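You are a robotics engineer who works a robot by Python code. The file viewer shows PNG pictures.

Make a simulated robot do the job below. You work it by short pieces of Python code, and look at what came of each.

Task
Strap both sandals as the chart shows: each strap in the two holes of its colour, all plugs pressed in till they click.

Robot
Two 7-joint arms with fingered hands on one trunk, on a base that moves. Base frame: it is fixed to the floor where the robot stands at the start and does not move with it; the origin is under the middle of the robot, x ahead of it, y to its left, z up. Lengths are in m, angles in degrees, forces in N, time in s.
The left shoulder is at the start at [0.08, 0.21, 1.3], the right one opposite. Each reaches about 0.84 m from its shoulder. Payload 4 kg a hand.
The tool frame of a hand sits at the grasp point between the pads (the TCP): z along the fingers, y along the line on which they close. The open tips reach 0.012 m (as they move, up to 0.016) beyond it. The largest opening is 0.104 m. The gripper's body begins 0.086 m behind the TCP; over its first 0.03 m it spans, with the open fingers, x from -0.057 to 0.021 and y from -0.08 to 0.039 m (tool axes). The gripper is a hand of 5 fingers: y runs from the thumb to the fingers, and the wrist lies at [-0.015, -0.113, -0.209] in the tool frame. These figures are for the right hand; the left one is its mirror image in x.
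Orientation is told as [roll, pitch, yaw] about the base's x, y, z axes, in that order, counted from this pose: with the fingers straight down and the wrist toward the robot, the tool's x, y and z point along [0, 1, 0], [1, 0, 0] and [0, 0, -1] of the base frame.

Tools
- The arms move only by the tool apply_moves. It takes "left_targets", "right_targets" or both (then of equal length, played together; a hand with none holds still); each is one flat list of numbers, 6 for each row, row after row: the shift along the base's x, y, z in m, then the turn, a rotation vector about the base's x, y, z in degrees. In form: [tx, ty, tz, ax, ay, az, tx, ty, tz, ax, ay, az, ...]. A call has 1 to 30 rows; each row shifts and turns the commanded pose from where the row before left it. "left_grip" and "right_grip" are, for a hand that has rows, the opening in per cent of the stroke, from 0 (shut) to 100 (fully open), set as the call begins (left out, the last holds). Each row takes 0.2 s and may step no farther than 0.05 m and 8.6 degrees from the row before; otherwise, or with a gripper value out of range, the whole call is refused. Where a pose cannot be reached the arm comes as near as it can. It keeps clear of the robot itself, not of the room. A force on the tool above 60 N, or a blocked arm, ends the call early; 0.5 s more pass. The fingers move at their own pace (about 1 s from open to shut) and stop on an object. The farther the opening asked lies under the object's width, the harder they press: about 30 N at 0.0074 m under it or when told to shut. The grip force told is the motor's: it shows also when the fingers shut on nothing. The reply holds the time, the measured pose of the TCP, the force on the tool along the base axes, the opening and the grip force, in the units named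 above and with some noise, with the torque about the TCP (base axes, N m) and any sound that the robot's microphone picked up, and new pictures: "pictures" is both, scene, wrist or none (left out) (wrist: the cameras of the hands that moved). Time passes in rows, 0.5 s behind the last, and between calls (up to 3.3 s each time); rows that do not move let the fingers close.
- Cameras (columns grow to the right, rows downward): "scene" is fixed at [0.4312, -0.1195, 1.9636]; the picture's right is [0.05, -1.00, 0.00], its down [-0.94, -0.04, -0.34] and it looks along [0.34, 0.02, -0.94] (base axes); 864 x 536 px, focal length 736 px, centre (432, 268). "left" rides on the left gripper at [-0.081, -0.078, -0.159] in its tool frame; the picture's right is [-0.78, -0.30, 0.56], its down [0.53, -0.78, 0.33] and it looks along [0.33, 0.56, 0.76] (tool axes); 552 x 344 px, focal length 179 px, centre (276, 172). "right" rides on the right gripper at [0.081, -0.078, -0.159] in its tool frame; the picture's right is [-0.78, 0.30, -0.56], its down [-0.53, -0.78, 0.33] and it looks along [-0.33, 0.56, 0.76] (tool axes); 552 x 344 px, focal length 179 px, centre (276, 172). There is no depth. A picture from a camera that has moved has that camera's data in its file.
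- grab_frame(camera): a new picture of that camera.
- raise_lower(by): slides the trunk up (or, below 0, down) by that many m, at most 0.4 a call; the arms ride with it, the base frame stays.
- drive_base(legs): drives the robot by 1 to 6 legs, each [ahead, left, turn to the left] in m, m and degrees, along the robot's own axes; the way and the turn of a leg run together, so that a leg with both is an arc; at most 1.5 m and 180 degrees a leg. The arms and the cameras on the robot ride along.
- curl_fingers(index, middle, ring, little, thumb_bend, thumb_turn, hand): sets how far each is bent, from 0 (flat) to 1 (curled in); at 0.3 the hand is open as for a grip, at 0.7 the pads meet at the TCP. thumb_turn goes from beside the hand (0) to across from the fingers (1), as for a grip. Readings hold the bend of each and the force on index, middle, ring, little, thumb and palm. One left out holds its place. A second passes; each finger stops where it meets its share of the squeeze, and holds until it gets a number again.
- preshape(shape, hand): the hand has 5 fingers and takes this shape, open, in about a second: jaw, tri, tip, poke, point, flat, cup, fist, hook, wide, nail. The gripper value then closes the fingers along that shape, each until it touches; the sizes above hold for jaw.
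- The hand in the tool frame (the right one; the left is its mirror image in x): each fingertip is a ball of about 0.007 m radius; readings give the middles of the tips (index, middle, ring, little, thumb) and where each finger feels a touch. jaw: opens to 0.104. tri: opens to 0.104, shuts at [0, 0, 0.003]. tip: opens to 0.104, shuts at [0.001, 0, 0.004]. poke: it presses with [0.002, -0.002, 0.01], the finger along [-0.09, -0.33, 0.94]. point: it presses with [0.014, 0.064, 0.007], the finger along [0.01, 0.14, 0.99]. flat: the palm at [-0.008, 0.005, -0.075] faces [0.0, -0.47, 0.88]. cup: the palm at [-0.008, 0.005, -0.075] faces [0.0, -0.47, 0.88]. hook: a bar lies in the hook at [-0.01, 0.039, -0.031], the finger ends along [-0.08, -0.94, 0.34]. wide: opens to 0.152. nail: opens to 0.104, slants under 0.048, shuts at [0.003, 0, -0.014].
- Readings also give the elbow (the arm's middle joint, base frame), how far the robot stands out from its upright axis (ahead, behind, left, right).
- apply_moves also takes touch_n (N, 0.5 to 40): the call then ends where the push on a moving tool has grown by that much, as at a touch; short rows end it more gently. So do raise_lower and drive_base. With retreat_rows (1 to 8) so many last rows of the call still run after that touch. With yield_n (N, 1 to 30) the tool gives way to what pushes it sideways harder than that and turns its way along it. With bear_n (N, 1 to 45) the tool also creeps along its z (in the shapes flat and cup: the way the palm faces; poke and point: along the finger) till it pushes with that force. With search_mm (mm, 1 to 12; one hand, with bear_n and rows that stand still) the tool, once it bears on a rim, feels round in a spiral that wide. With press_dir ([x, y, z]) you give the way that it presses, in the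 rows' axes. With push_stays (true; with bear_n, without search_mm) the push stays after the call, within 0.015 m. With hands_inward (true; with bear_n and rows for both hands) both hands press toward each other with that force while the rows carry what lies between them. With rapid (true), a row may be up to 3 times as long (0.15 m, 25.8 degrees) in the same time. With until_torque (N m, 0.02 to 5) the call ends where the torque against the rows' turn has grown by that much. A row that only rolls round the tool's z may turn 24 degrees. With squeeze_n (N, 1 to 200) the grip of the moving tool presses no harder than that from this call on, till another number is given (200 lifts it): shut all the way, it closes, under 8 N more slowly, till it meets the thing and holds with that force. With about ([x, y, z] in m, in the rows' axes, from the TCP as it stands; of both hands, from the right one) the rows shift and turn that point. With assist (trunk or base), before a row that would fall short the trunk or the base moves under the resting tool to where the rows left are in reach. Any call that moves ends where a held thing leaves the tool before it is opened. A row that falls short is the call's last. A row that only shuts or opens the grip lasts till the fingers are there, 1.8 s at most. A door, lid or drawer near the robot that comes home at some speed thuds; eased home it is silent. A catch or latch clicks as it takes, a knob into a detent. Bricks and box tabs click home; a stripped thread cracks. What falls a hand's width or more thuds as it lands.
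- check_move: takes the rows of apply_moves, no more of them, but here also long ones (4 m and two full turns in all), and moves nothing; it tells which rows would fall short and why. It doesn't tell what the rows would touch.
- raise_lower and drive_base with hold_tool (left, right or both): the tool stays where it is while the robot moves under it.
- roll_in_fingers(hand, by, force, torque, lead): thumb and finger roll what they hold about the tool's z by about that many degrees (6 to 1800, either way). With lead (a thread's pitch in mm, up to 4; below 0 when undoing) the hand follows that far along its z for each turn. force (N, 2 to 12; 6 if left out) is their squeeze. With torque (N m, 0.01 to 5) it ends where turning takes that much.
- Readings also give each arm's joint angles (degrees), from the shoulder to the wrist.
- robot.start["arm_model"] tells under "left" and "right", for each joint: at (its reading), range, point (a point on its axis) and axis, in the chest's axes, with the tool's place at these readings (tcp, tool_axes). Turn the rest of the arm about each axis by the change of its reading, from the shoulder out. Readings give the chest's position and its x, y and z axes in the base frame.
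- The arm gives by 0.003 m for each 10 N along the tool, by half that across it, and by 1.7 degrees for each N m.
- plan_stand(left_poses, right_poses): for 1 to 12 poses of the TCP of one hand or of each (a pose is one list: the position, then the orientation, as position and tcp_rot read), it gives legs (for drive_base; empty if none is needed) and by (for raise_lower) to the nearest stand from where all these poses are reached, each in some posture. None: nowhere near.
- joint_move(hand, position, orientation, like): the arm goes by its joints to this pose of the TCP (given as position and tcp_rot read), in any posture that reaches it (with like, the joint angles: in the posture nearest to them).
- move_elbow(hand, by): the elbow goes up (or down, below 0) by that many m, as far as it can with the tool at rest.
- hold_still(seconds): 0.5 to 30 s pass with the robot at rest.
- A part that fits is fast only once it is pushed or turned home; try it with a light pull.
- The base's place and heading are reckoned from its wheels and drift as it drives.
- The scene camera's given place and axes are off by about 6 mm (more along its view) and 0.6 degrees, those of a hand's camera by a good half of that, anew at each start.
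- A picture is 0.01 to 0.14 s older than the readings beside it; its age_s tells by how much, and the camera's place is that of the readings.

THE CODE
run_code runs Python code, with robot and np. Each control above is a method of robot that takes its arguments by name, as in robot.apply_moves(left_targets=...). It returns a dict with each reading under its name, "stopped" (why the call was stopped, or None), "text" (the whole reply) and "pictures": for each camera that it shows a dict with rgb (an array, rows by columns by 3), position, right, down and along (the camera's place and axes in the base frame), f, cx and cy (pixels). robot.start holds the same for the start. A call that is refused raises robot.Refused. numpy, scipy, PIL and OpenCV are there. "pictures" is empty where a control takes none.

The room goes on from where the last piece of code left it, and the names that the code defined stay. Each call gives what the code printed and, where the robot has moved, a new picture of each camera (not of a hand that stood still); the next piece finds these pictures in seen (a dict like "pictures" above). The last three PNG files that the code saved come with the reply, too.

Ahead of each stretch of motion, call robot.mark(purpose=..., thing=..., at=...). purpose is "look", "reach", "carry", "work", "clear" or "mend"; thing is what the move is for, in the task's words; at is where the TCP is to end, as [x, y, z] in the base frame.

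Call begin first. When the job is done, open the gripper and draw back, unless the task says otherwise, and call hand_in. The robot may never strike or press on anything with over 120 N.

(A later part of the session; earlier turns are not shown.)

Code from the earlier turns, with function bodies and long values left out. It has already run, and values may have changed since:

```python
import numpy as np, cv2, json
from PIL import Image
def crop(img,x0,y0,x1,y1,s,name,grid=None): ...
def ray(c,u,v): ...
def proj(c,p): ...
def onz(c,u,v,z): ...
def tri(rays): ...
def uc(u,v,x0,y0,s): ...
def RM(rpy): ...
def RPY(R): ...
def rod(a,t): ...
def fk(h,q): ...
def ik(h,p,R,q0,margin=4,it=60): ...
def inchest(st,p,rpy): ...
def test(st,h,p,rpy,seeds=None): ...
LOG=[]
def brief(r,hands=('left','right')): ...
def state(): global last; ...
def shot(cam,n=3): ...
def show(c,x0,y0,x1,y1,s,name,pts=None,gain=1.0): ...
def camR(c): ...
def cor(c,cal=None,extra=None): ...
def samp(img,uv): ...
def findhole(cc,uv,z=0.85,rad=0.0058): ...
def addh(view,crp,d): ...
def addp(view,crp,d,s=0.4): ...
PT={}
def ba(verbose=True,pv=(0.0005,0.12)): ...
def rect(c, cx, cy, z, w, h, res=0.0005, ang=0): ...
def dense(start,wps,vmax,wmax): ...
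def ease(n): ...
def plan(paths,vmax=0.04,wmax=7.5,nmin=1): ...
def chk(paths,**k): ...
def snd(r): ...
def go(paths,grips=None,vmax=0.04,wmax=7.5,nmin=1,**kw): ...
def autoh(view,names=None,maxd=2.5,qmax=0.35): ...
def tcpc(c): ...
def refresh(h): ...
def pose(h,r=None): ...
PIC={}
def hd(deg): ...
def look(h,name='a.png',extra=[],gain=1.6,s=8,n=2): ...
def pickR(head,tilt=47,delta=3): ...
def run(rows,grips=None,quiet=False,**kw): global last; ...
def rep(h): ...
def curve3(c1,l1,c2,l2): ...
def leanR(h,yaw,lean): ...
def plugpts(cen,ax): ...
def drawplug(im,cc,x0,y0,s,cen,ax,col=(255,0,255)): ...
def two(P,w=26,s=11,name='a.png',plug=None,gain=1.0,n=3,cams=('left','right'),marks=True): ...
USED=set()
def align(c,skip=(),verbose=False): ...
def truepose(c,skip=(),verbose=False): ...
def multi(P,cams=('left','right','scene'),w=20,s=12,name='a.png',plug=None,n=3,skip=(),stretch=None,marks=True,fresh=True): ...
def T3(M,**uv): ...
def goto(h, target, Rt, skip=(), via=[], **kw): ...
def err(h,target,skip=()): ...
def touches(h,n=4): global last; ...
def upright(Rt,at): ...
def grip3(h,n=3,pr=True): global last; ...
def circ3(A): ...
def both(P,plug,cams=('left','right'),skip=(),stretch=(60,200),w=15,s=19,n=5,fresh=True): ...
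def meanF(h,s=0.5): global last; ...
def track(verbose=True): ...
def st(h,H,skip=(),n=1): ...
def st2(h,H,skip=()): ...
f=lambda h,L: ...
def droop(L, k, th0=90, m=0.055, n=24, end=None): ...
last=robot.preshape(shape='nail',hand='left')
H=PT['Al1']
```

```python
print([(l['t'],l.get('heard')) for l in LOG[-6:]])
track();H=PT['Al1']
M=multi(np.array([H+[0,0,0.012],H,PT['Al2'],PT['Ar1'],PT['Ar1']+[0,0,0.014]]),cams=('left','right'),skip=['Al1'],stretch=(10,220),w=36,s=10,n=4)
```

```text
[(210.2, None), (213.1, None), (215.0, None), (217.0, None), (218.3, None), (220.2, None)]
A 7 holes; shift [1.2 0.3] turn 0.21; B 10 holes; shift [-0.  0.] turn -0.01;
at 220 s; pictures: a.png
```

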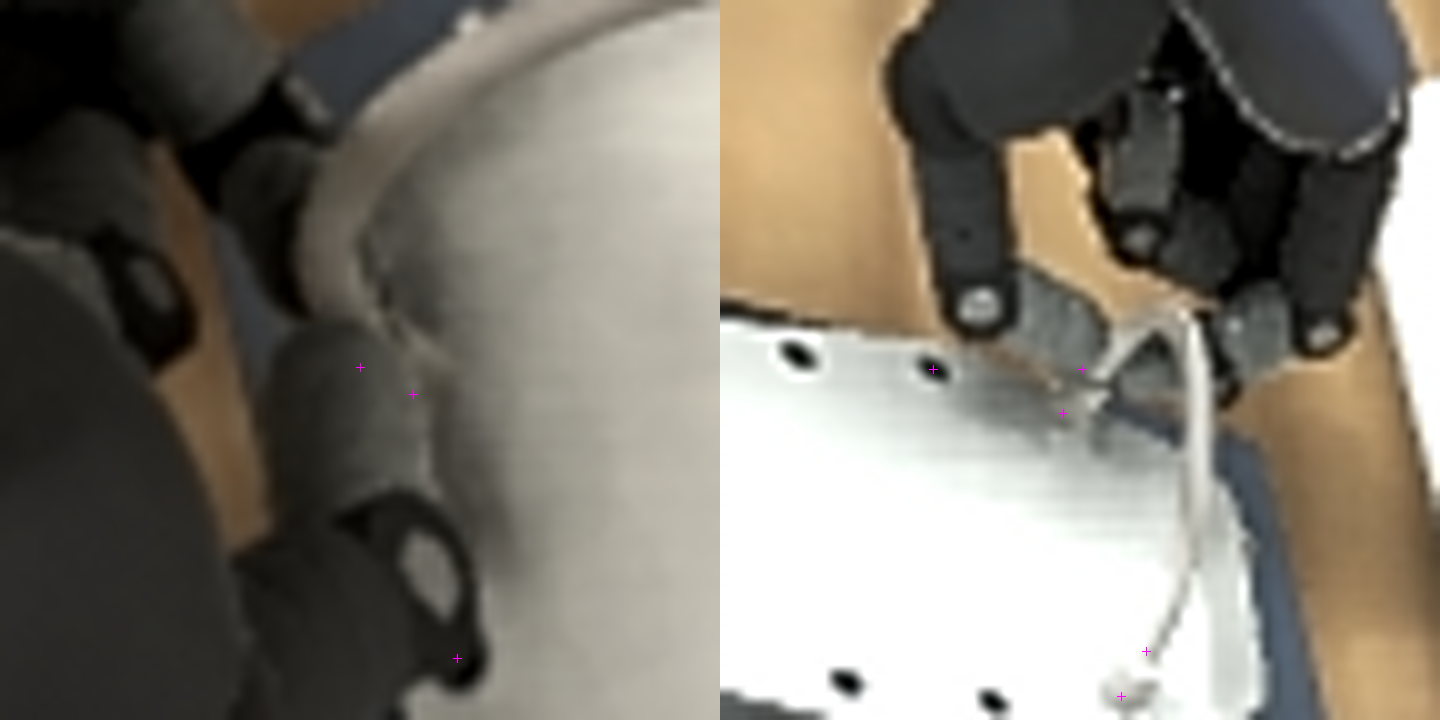

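```python
import inspect
M=multi(PT['Al1']+np.array([0,0,0.008]),cams=('left','right'),w=22,s=14,n=5,marks=False,skip=('Ar1','Al1'))
Image.fromarray(np.clip(PIC['left']['rgb'],0,255).astype(np.uint8)).resize((1104,688),Image.LANCZOS).save('b.png')
Image.fromarray(np.clip(PIC['right']['rgb'],0,255).astype(np.uint8)).resize((1104,688),Image.LANCZOS).save('c.png')
```

```text
at 220 s; pictures: a.png, b.png, c.png
```

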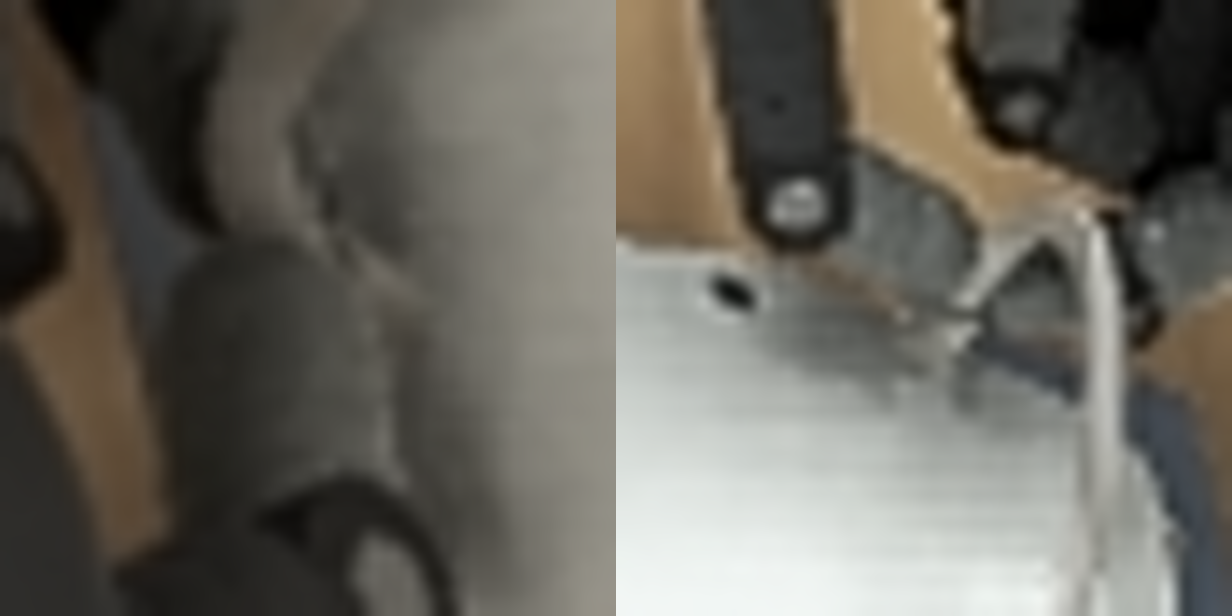

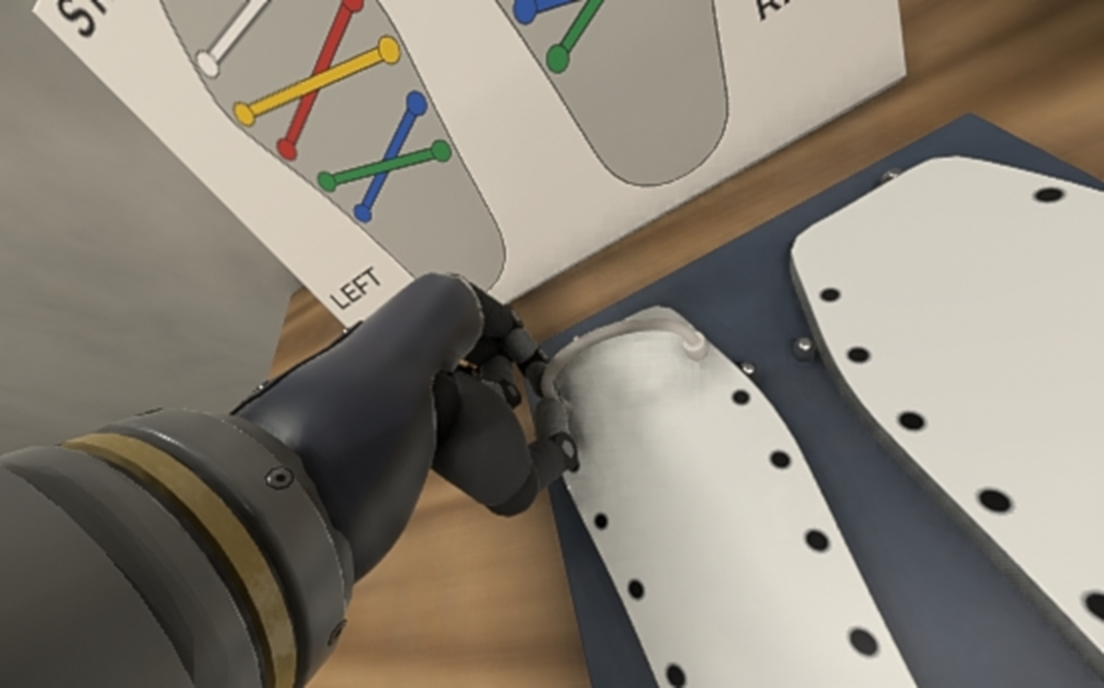

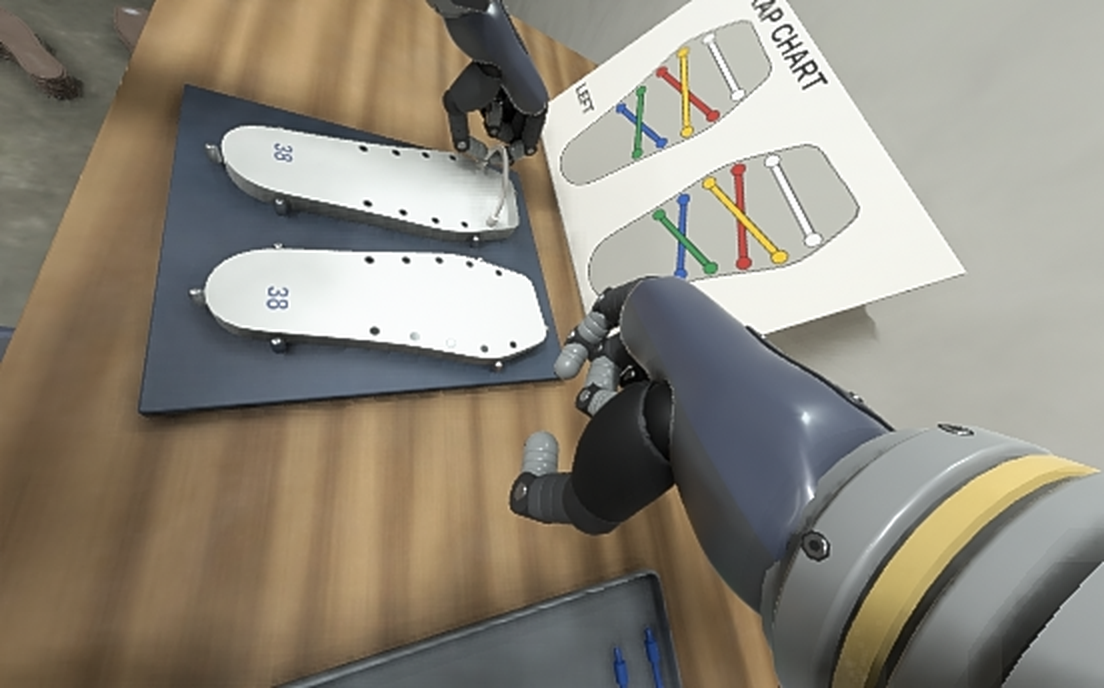

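```python
M=both(PT['Al1']+np.array([0,0,0.008]),(PT['Al1']+np.array([0,0,0.007]),np.array([0,0,-1.])),skip=('Al1',),stretch=(60,210),n=8)
import shutil; shutil.copy('a.png','b.png')
M2=both(PT['Ar1']+np.array([0,0,0.008]),(PT['Ar1']+np.array([0,0,0.007]),np.array([0,0,-1.])),skip=('Al1',),stretch=(110,250),fresh=False)
st2('left',PT['Al1'],('Al1',))
print(last['text'])
```

```text
t 220.2 F [-0.7, -0.36, 12.9] ff [0.1, 0.0, 0.0, 0.0, 0.9, 0.1] nail-H [ 1.3  0.1 12. ] tips [-3.7, 4.9, -15.0] [-3.1, -10.0, -17.0] touch [None, None, None, None, [1.5, -4.5, -8.9]]
t: 220.2
left_position: [0.7985, 0.1965, 0.8571]
left_tcp_rot: [-5.4, -0.7, 19.8]
left_contact_force: [-2.0, -0.9, 14.8]
left_mean force: [-0.7, -0.36, 12.9]
left_ft_torque: [-0.05, -0.01, -0.01]
left_gripper_width: 0.003
left_gripper_force: 2.5
left_shape: nail
left_bend: [0.76, 0.97, 0.99, 1.0, 1.0, 1.0]
left_finger forces: [0.1, 0.0, 0.0, 0.0, 0.9, 0.1]
left_fingertips: [[-0.0037, 0.0049, -0.015], [0.0083, -0.0022, -0.0531], [0.0256, -0.0061, -0.0604], [0.0376, -0.0067, -0.0671], [-0.0031, -0.01, -0.017]]
left_touch: [-, -, -, -, [0.0015, -0.0045, -0.0089]]
left_joint angles: [1.0, 32.4, 3.8, 82.9, -0.8, -77.1, 6.6]
left_elbow: [0.4212, 0.1199, 0.9175]
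right_position: [0.8288, -0.0986, 0.9587]
right_tcp_rot: [5.0, -0.2, 71.7]
right_contact_force: [0.1, -0.3, -0.1]
right_mean force: [-0.05, -0.02, -0.17]
right_ft_torque: [0.0, 0.03, -0.02]
right_gripper_width: 0.031
right_gripper_force: 0.0
right_shape: nail
right_bend: [0.7, 0.93, 0.95, 0.96, 0.5, 1.0]
right_finger forces: [0.1, 0.0, 0.1, 0.1, 0.0, 0.0]
right_fingertips: [[0.0023, 0.0233, -0.0143], [-0.0091, -0.0039, -0.0469], [-0.0255, -0.007, -0.0545], [-0.0373, -0.0084, -0.063], [0.0014, -0.023, -0.0148]]
right_joint angles: [-3.6, 55.1, 2.1, 66.6, 32.9, -102.4, -45.2]
right_elbow: [0.5813, -0.2651, 0.9931]
left joints allow a turn about the tool's z of: [110.0, -120.0]
trunk travel left (down, up): [-0.555, 0.285]
robot x, y, heading: [0.2372, -0.1258, 10.0]
stands out: [0.658, 0.27, 0.294, 0.279]
chest position: [0.2388, -0.1282, 1.1801]
chest axes: [[0.9848, 0.1738, -0.0011], [-0.1738, 0.9848, 0.0005], [0.0012, -0.0003, 1.0]]
at 220 s; pictures: b.png, a.png
```

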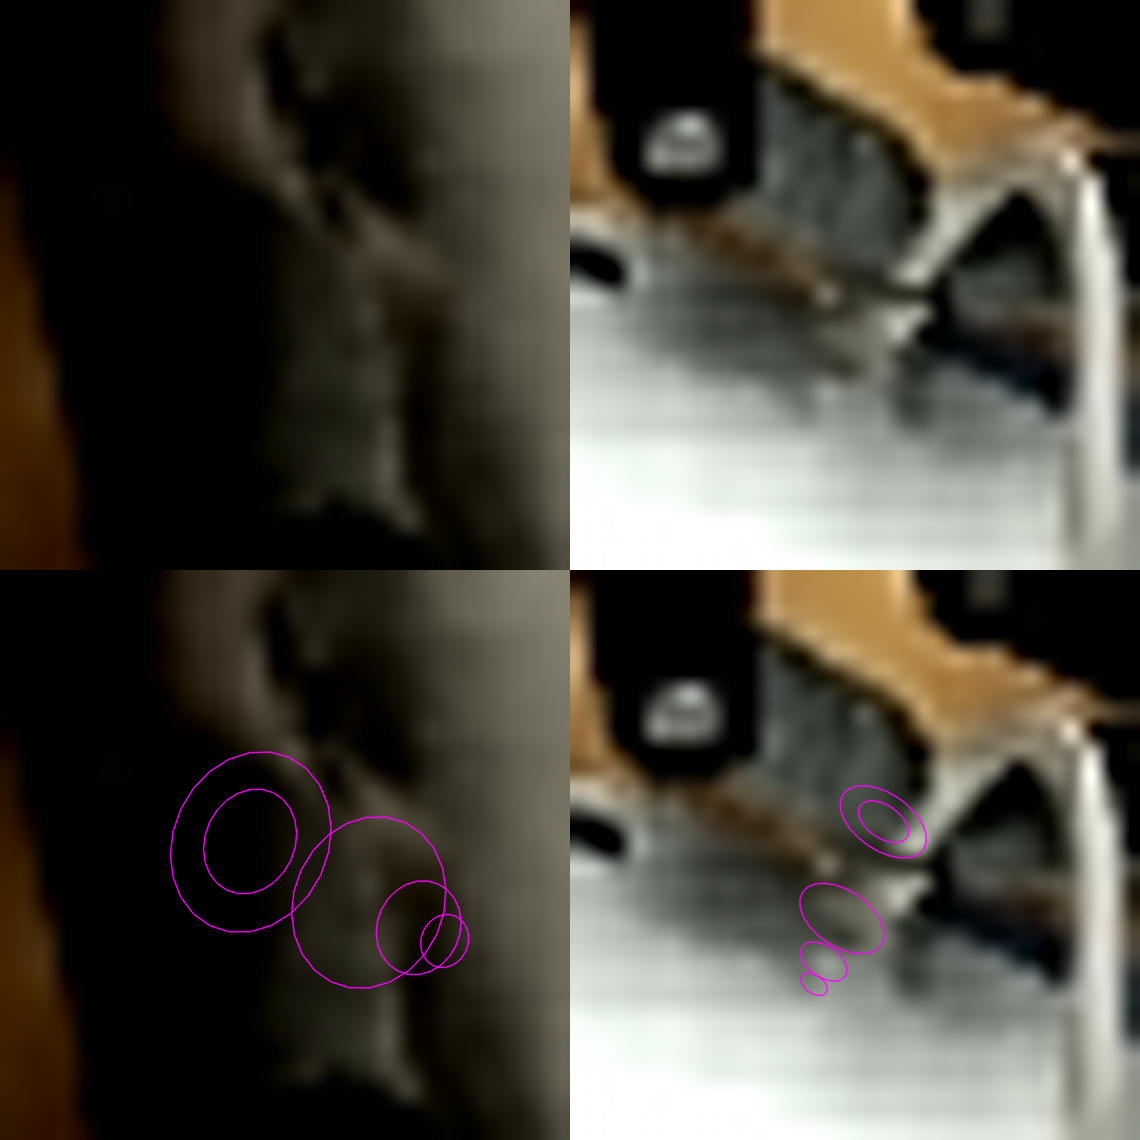

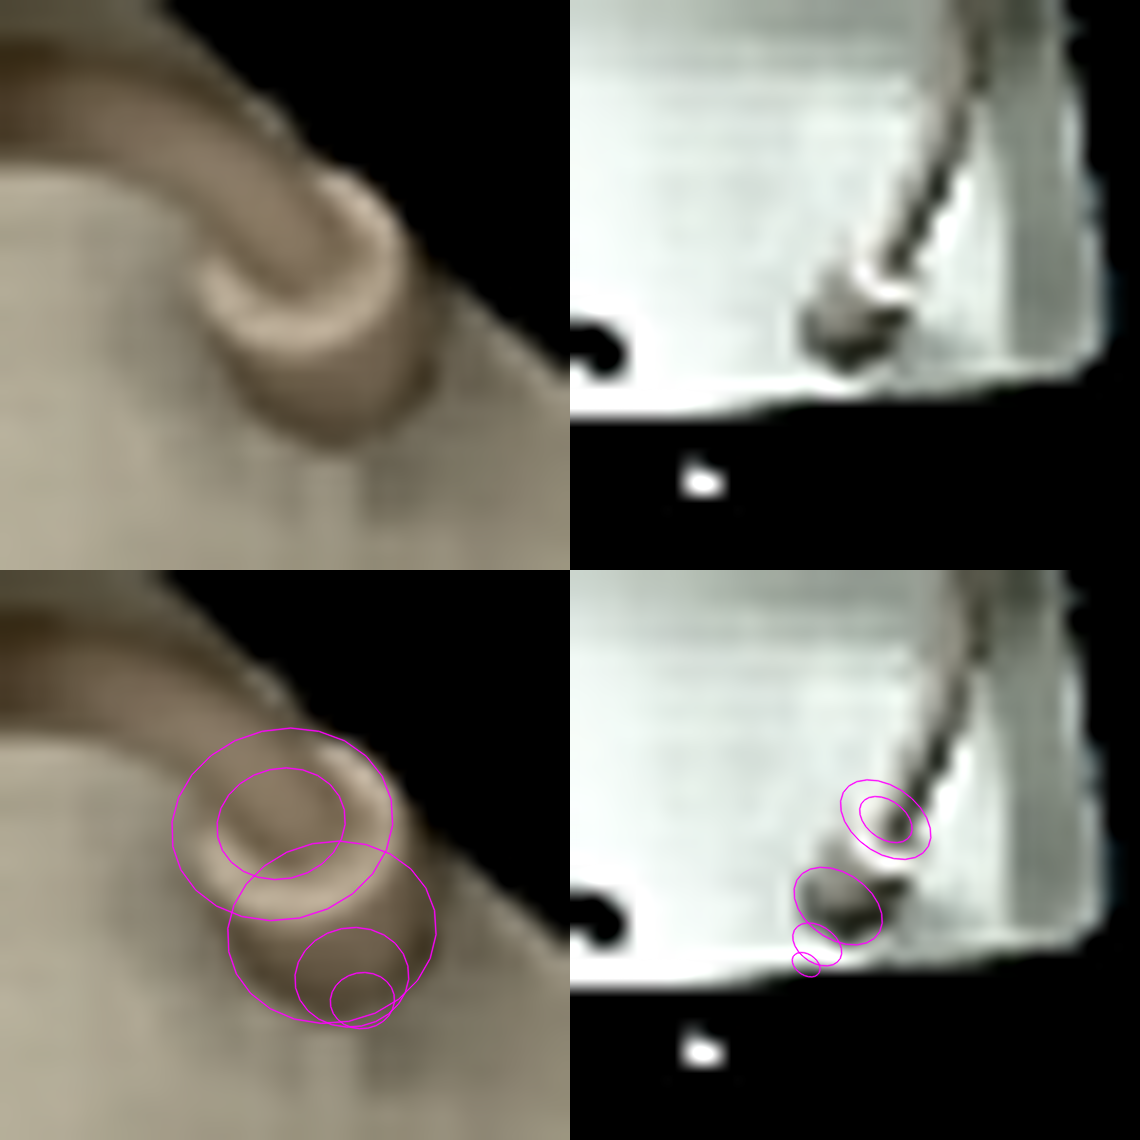

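```python
for l in LOG[-14:]: print(l['t'],l.get('heard'),l.get('stopped'),l.get('left_position'),l.get('left_contact_force'))
robot.mark(purpose='work',thing='white strap plug in left sandal (light pull check)',at=(pose('left')[0]+[0,0,0.012]).tolist())
r=run({'left':[[0,0,0.004,0,0,0]]*4})
st2('left',PT['Al1'],('Al1',))
M=both(PT['Al1']+np.array([0,0,0.008]),(PT['Al1']+np.array([0,0,0.003]),np.array([0,0,-1.])),skip=('Al1',),stretch=(30,210),n=6)
```

```text
178.4 None stopped in row 6 (right hand): the force on the tool changed by as much as was asked; the commanded pose now lies on the row's line, as far along as the tool got [0.7786, 0.1731, 0.9074] [0.9, -0.8, -0.1]
185.1 None stopped in row 7 (right hand): the force on the tool changed by as much as was asked; the commanded pose now lies on the row's line, as far along as the tool got [0.7785, 0.1731, 0.9076] [-0.1, -0.8, -0.8]
197.4 snap None [0.7789, 0.172, 0.9077] [0.2, 0.1, 0.5]
198.6 None None [0.7787, 0.1727, 0.9073] [0.5, 0.0, -0.8]
200.3 None None [0.779, 0.1725, 0.9071] [0.6, 0.6, -0.7]
202.4 None None [0.7837, 0.2479, 0.9584] [0.4, 0.4, 0.5]
207.5 None None [0.7716, 0.2002, 0.877] [-0.3, -0.1, 0.1]
209.3 None None [0.7689, 0.2072, 0.8511] [0.3, -1.2, 0.7]
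210.2 None None [0.7689, 0.2076, 0.853] [-0.9, 0.5, -0.9]
213.1 None None [0.7969, 0.1953, 0.8776] [0.0, 1.0, -0.7]
215.0 None None [0.7977, 0.197, 0.8723] [0.1, 0.4, -0.6]
217.0 None stopped in row 5 (left hand): the force on the tool changed by as much as was asked; the commanded pose now lies on the row's line, as far along as the tool got [0.7969, 0.1952, 0.8683] [-0.1, -0.1, 1.6]
218.3 None None [0.7991, 0.1963, 0.8607] [-0.3, -0.5, 8.5]
220.2 None None [0.7985, 0.1965, 0.8571] [-2.0, -0.9, 14.8]
t222.1 left [0.7979 0.1973 0.8635] [-5.3 -0.1 19.9] F [-0.4, -1.0, -1.5] w 0.0 gf 2.7 tips [-3.5, 4.4, -13.3] [-1.9, -10.6, -15.6] ff [0.1, 0.0, 0.1, 0.1, 0.0, 0.1] touch None
t 222.1 F [-0.4, -1.0, -1.5] ff [0.1, 0.0, 0.1, 0.1, 0.0, 0.1] nail-H [ 0.4  1.1 18.9] tips [-3.5, 4.4, -13.3] [-1.9, -10.6, -15.6] touch None
at 222 s; pictures: scene, left, a.png
```

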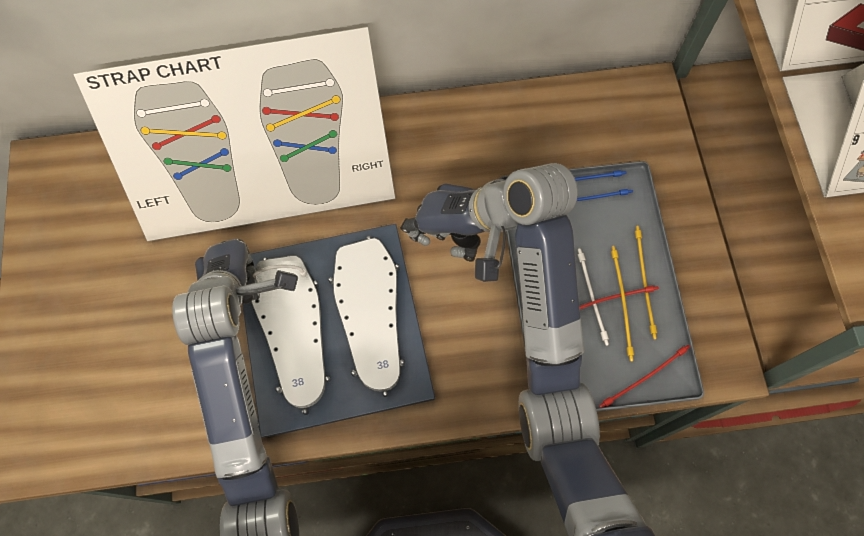

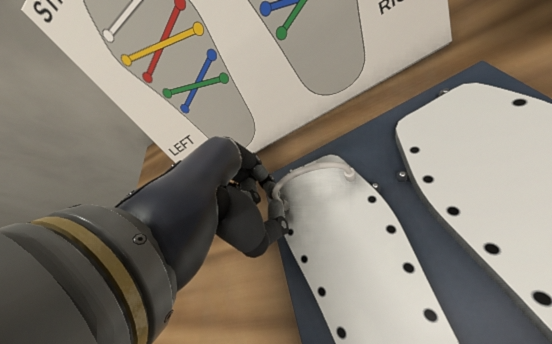

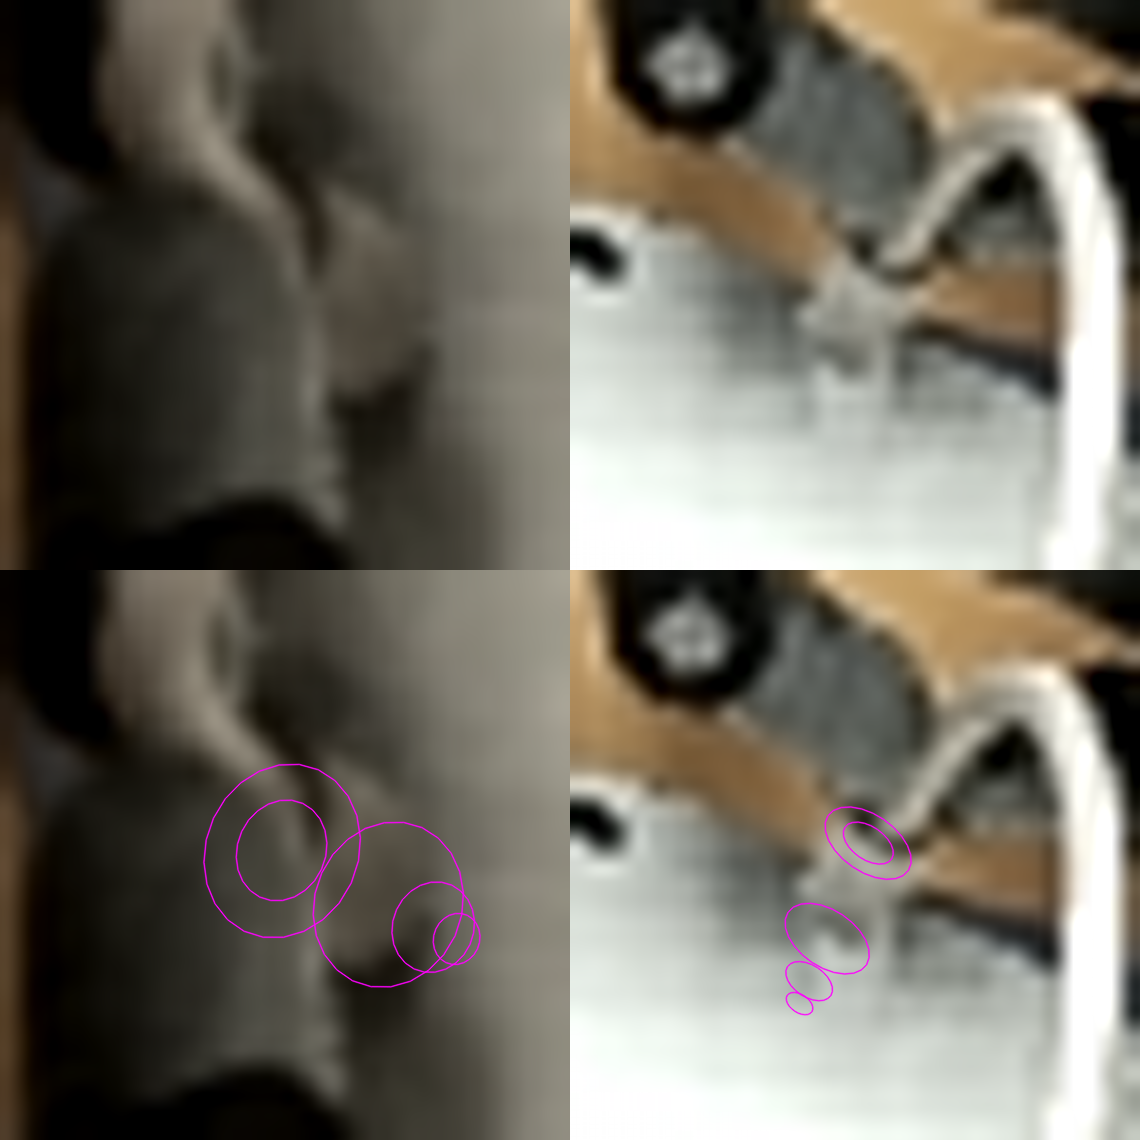

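```python
robot.mark(purpose='mend',thing='white strap plug (lift clear of hole Al1)',at=(pose('left')[0]+[0,0,0.010]).tolist())
r=run({'left':[[0,0,0.005,0,0,0]]*2})
st2('left',PT['Al1'],('Al1',))
M=multi(PT['Al1']+np.array([0,0,0.012]),cams=('left','right'),w=17,s=18,n=8,skip=('Al1',),stretch=(30,220),marks=False)
print(proj(M['left'],PT['Al1']),M['left']['crop'],proj(M['right'],PT['Al1']),M['right']['crop'])
for h in ('left','right'):
    x0,y0,s=M[h]['crop'];print(h,(proj(M[h],PT['Al1'])-[x0,y0])*s+[M[h]['off'],0],(proj(M[h],PT['Al1']+[0,0,.02])-[x0,y0])*s+[M[h]['off'],0])
```

```text
t223.0 left [0.7973 0.1956 0.8732] [-5.2 -0.1 19.9] F [-1.1, 0.6, -0.7] w 0.0 gf 2.8 tips [-3.5, 4.4, -13.3] [-1.9, -10.6, -15.6] ff [0.0, 0.0, 0.0, 0.0, 0.1, 0.1] touch None
t 223.0 F [-1.1, 0.6, -0.7] ff [0.0, 0.0, 0.0, 0.0, 0.1, 0.1] nail-H [-0.8  0.1 28.7] tips [-3.5, 4.4, -13.3] [-1.9, -10.6, -15.6] touch None
[288.7613 207.8927] (267, 188, 18) [239.3144  82.9781] (224, 61, 18)
left [391.7032 358.0695] [249.8567 284.5732]
right [887.6599 395.6065] [944.8086 262.6035]
at 223 s; pictures: scene, left, a.png
```

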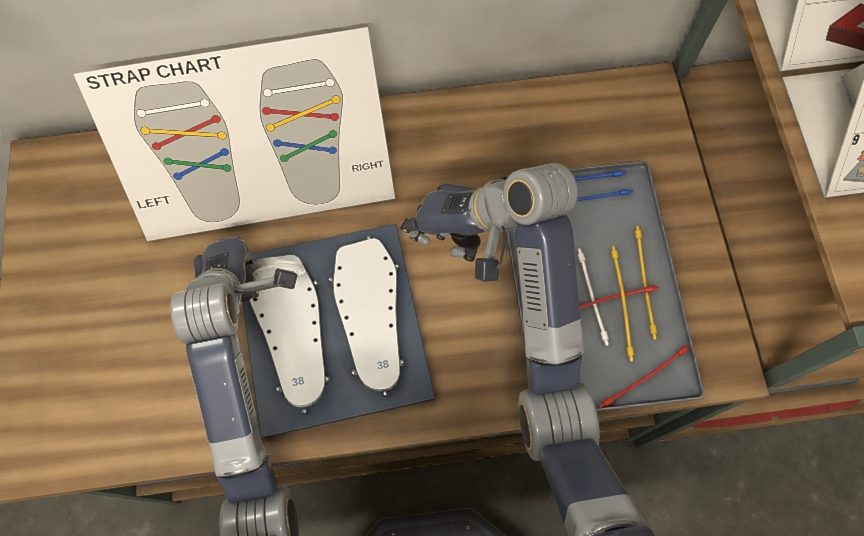

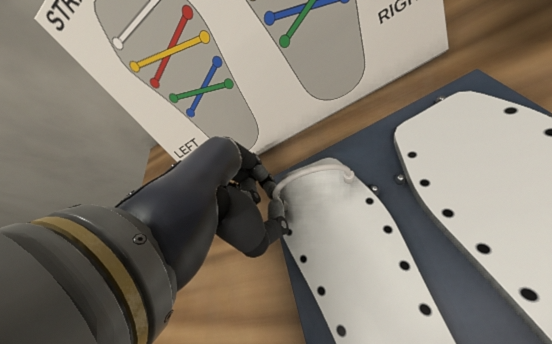

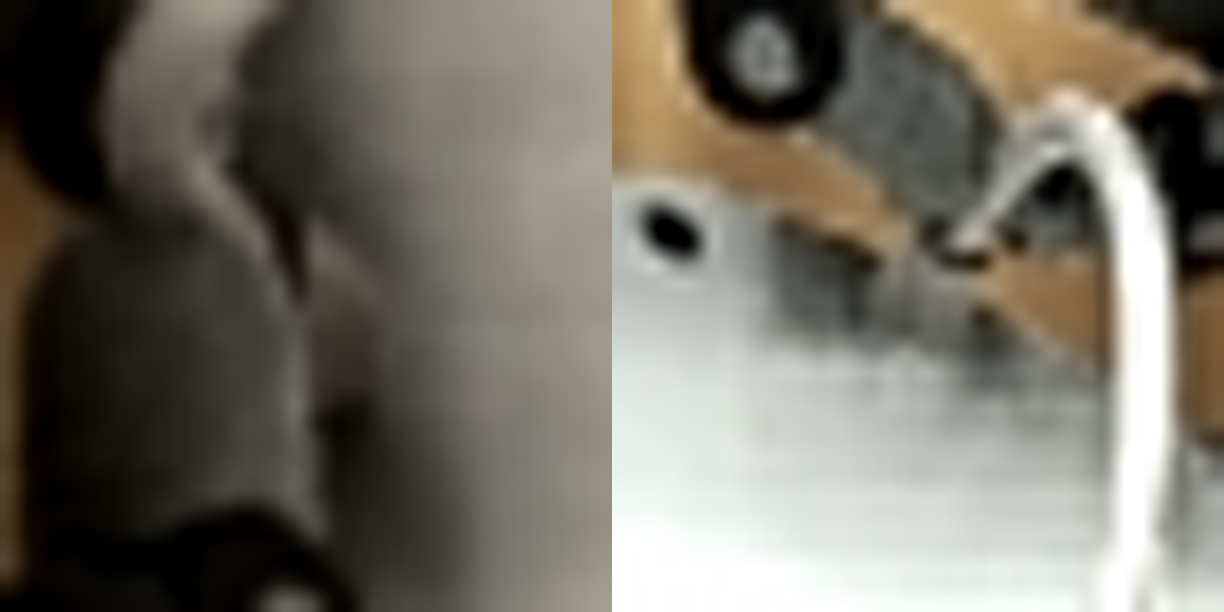

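```python
robot.mark(purpose='mend',thing='left sandal (set it back flat in the jig)',at=(pose('left')[0]+[0,0,-0.015]).tolist())
r=run({'left':[[0.0001,0.0001,-0.004,0,0,0]]*3+[[0,0,-0.002,0,0,0],[0,0,-0.0015,0,0,0]]})
st2('left',PT['Al1'],('Al1',))
USED.add('Al1')
track()
M=multi(PT['Al1']+np.array([0,0,0.012]),cams=('left','right'),w=40,s=7,n=4,skip=('Al1',),stretch=(30,220),marks=False)
```

```text
t224.3 left [0.7978 0.1973 0.8601] [-5.2 -0.2 19.9] F [-0.8, -0.4, 3.3] w 0.0001 gf 3.1 tips [-3.4, 5.3, -13.5] [-1.9, -10.6, -15.6] ff [0.0, 0.1, 0.0, 0.1, 0.0, 0.1] touch None
t 224.3 F [-0.8, -0.4, 3.3] ff [0.0, 0.1, 0.0, 0.1, 0.0, 0.1] nail-H [ 0.7  1.3 16.5] tips [-3.4, 5.3, -13.5] [-1.9, -10.6, -15.6] touch None
A 7 holes; shift [1.1 0.3] turn 0.02; B 10 holes; shift [-0.  0.] turn -0.01;
at 224 s; pictures: scene, left, a.png
```

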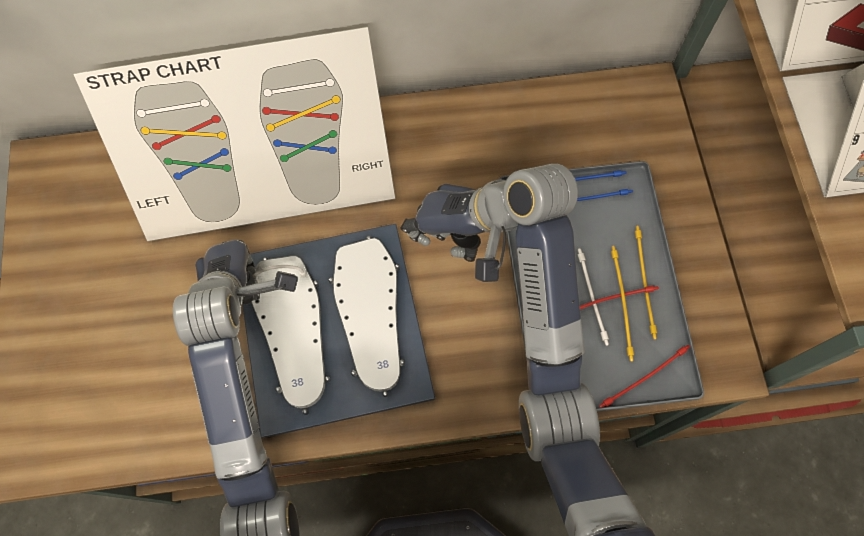

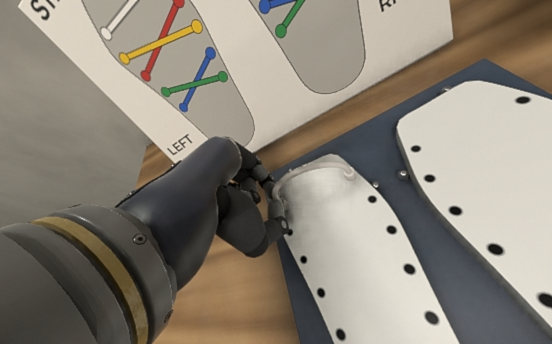

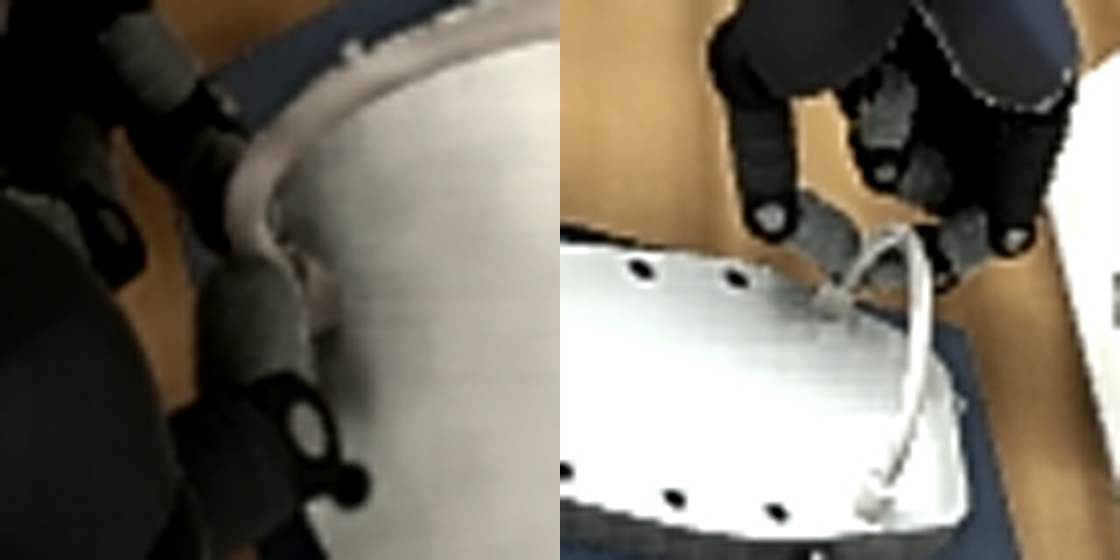

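```python
HEARD=[]
def shot(cam,n=3):
    ims=[];cs=[]
    for i in range(n):
        g=robot.grab_frame(camera=cam);c=g['pictures'][cam];ims.append(c['rgb'].astype(np.float32));cs.append(c)
        if g.get('heard'):print('HEARD (between calls):',g['heard']);HEARD.append((g.get('t'),g['heard']))
    c=dict(cs[0]);c['rgb']=np.mean(ims,0)
    for k in('position','right','down','along'): c[k]=np.mean([x[k] for x in cs],0)
    c['cam']=cam;c['g']=g
    return c,cs
print({k:v for k,v in PIC['left']['g'].items() if k not in('pictures',)} if 'g' in PIC['left'] else None)
robot.mark(purpose='work',thing='white strap plug at left sandal toe (press home)',at=(pose('left')[0]+[0,0,-0.004]).tolist())
r=run({'left':[[0]*6]*7},bear_n=22,press_dir=[0,0,-1])
st2('left',PT['Al1'],('Al1',))
M=multi(PT['Al1']+np.array([0,0,0.012]),cams=('left','right'),w=20,s=14,n=4,skip=('Al1',),stretch=(30,220),marks=False)
```

```text
{'stopped': None, 'text': 'taken', 'taken': ''}
t225.8 left [0.7994 0.1974 0.8559] [-5.5 -1.1 19.9] F [-2.4, -0.15, 14.91] w 0.004 gf 3.4 tips [-4.1, 4.9, -15.1] [-3.5, -10.0, -17.5] ff [0.0, 0.0, 0.0, 0.1, 5.6, 0.1] touch [None, None, None, None, [-0.2, -5.7, -9.8]]
t 225.8 F [-2.4, -0.15, 14.91] ff [0.0, 0.0, 0.0, 0.1, 5.6, 0.1] nail-H [ 1.7  1.4 10.9] tips [-4.1, 4.9, -15.1] [-3.5, -10.0, -17.5] touch [None, None, None, None, [-0.2, -5.7, -9.8]]
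at 226 s; pictures: scene, left, a.png
```

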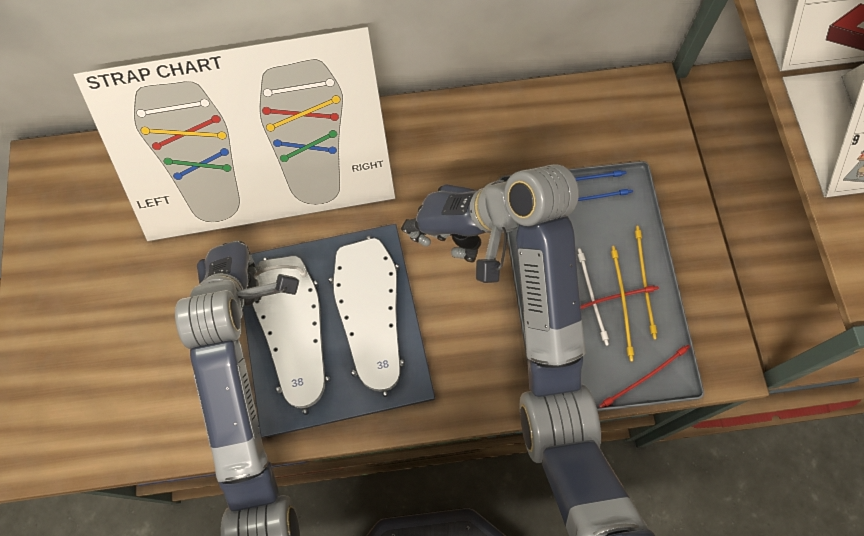

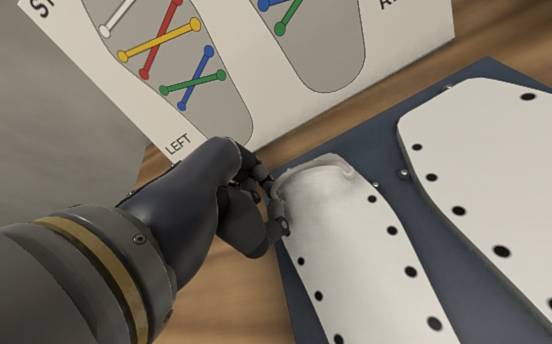

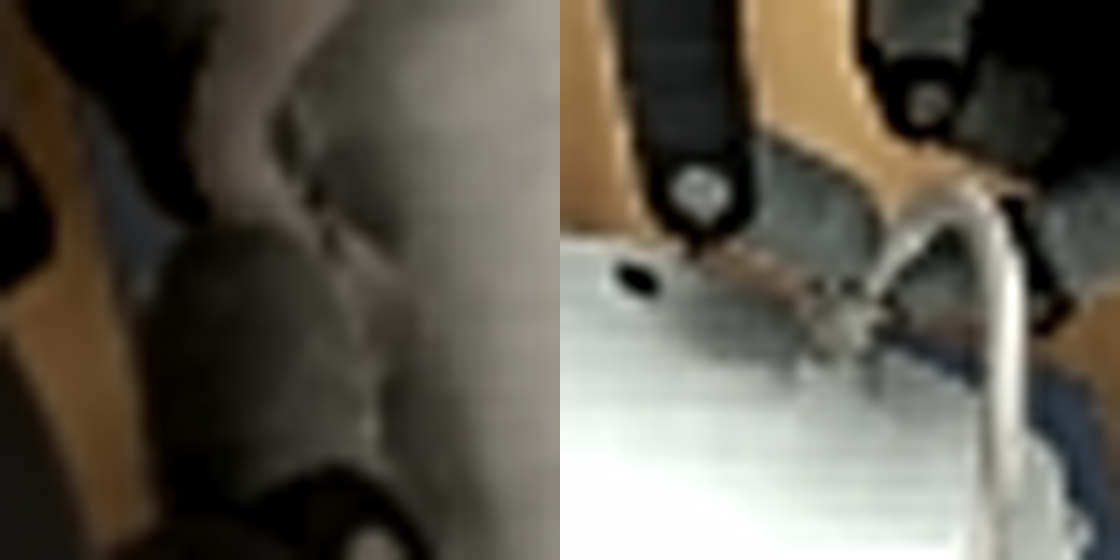

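```python
RL=leanR('left',36,20)
sb=PT['Al3']+0.075*hd(126)+[0,0,0.06]
print(sb)
robot.mark(purpose='clear',thing='white strap on left sandal',at=sb.tolist())
r=run({'left':[[0,0,0.006,0,0,0]]*2})
p,Rc=pose('left')
r=go({'left':[(p+[0,0,0.004],Rc),(p+0.02*hd(110)+[0,0,0.02],Rc),(sb,RL)]},grips={'left':16},vmax=0.02)
track()
M=both(PT['Al1']+np.array([0,0,0.006]),(PT['Al1']+np.array([0,0,0.003]),np.array([0,0,-1.])),stretch=(60,250),n=6)
shutil.copy('a.png','b.png')
M2=both(PT['Ar1']+np.array([0,0,0.006]),(PT['Ar1']+np.array([0,0,0.003]),np.array([0,0,-1.])),stretch=(60,250),fresh=False)
```

```text
[0.6995 0.2363 0.911 ]
t226.5 left [0.7986 0.1972 0.8581] [-5.3 -0.6 19.9] F [-1.0, -0.5, 7.9] w 0.0023 gf 2.8 tips [-4.0, 4.6, -14.5] [-3.3, -9.5, -16.1] ff [0.0, 0.0, 0.0, 0.1, 0.0, 0.0] touch None
t228.6 left [0.6985 0.2354 0.9039] [-19.8   0.8  35.9] F [-0.5, -0.7, 0.2] w 0.0166 gf 0.2 tips [-3.1, 16.0, -13.3] [-2.5, -16.2, -15.2] ff [0.0, 0.0, 0.1, 0.1, 0.0, 0.0] touch None
A 8 holes; shift [1.1 0.3] turn 0.03; B 10 holes; shift [-0.  0.] turn -0.01;
at 229 s; pictures: scene, left, b.png, a.png
```

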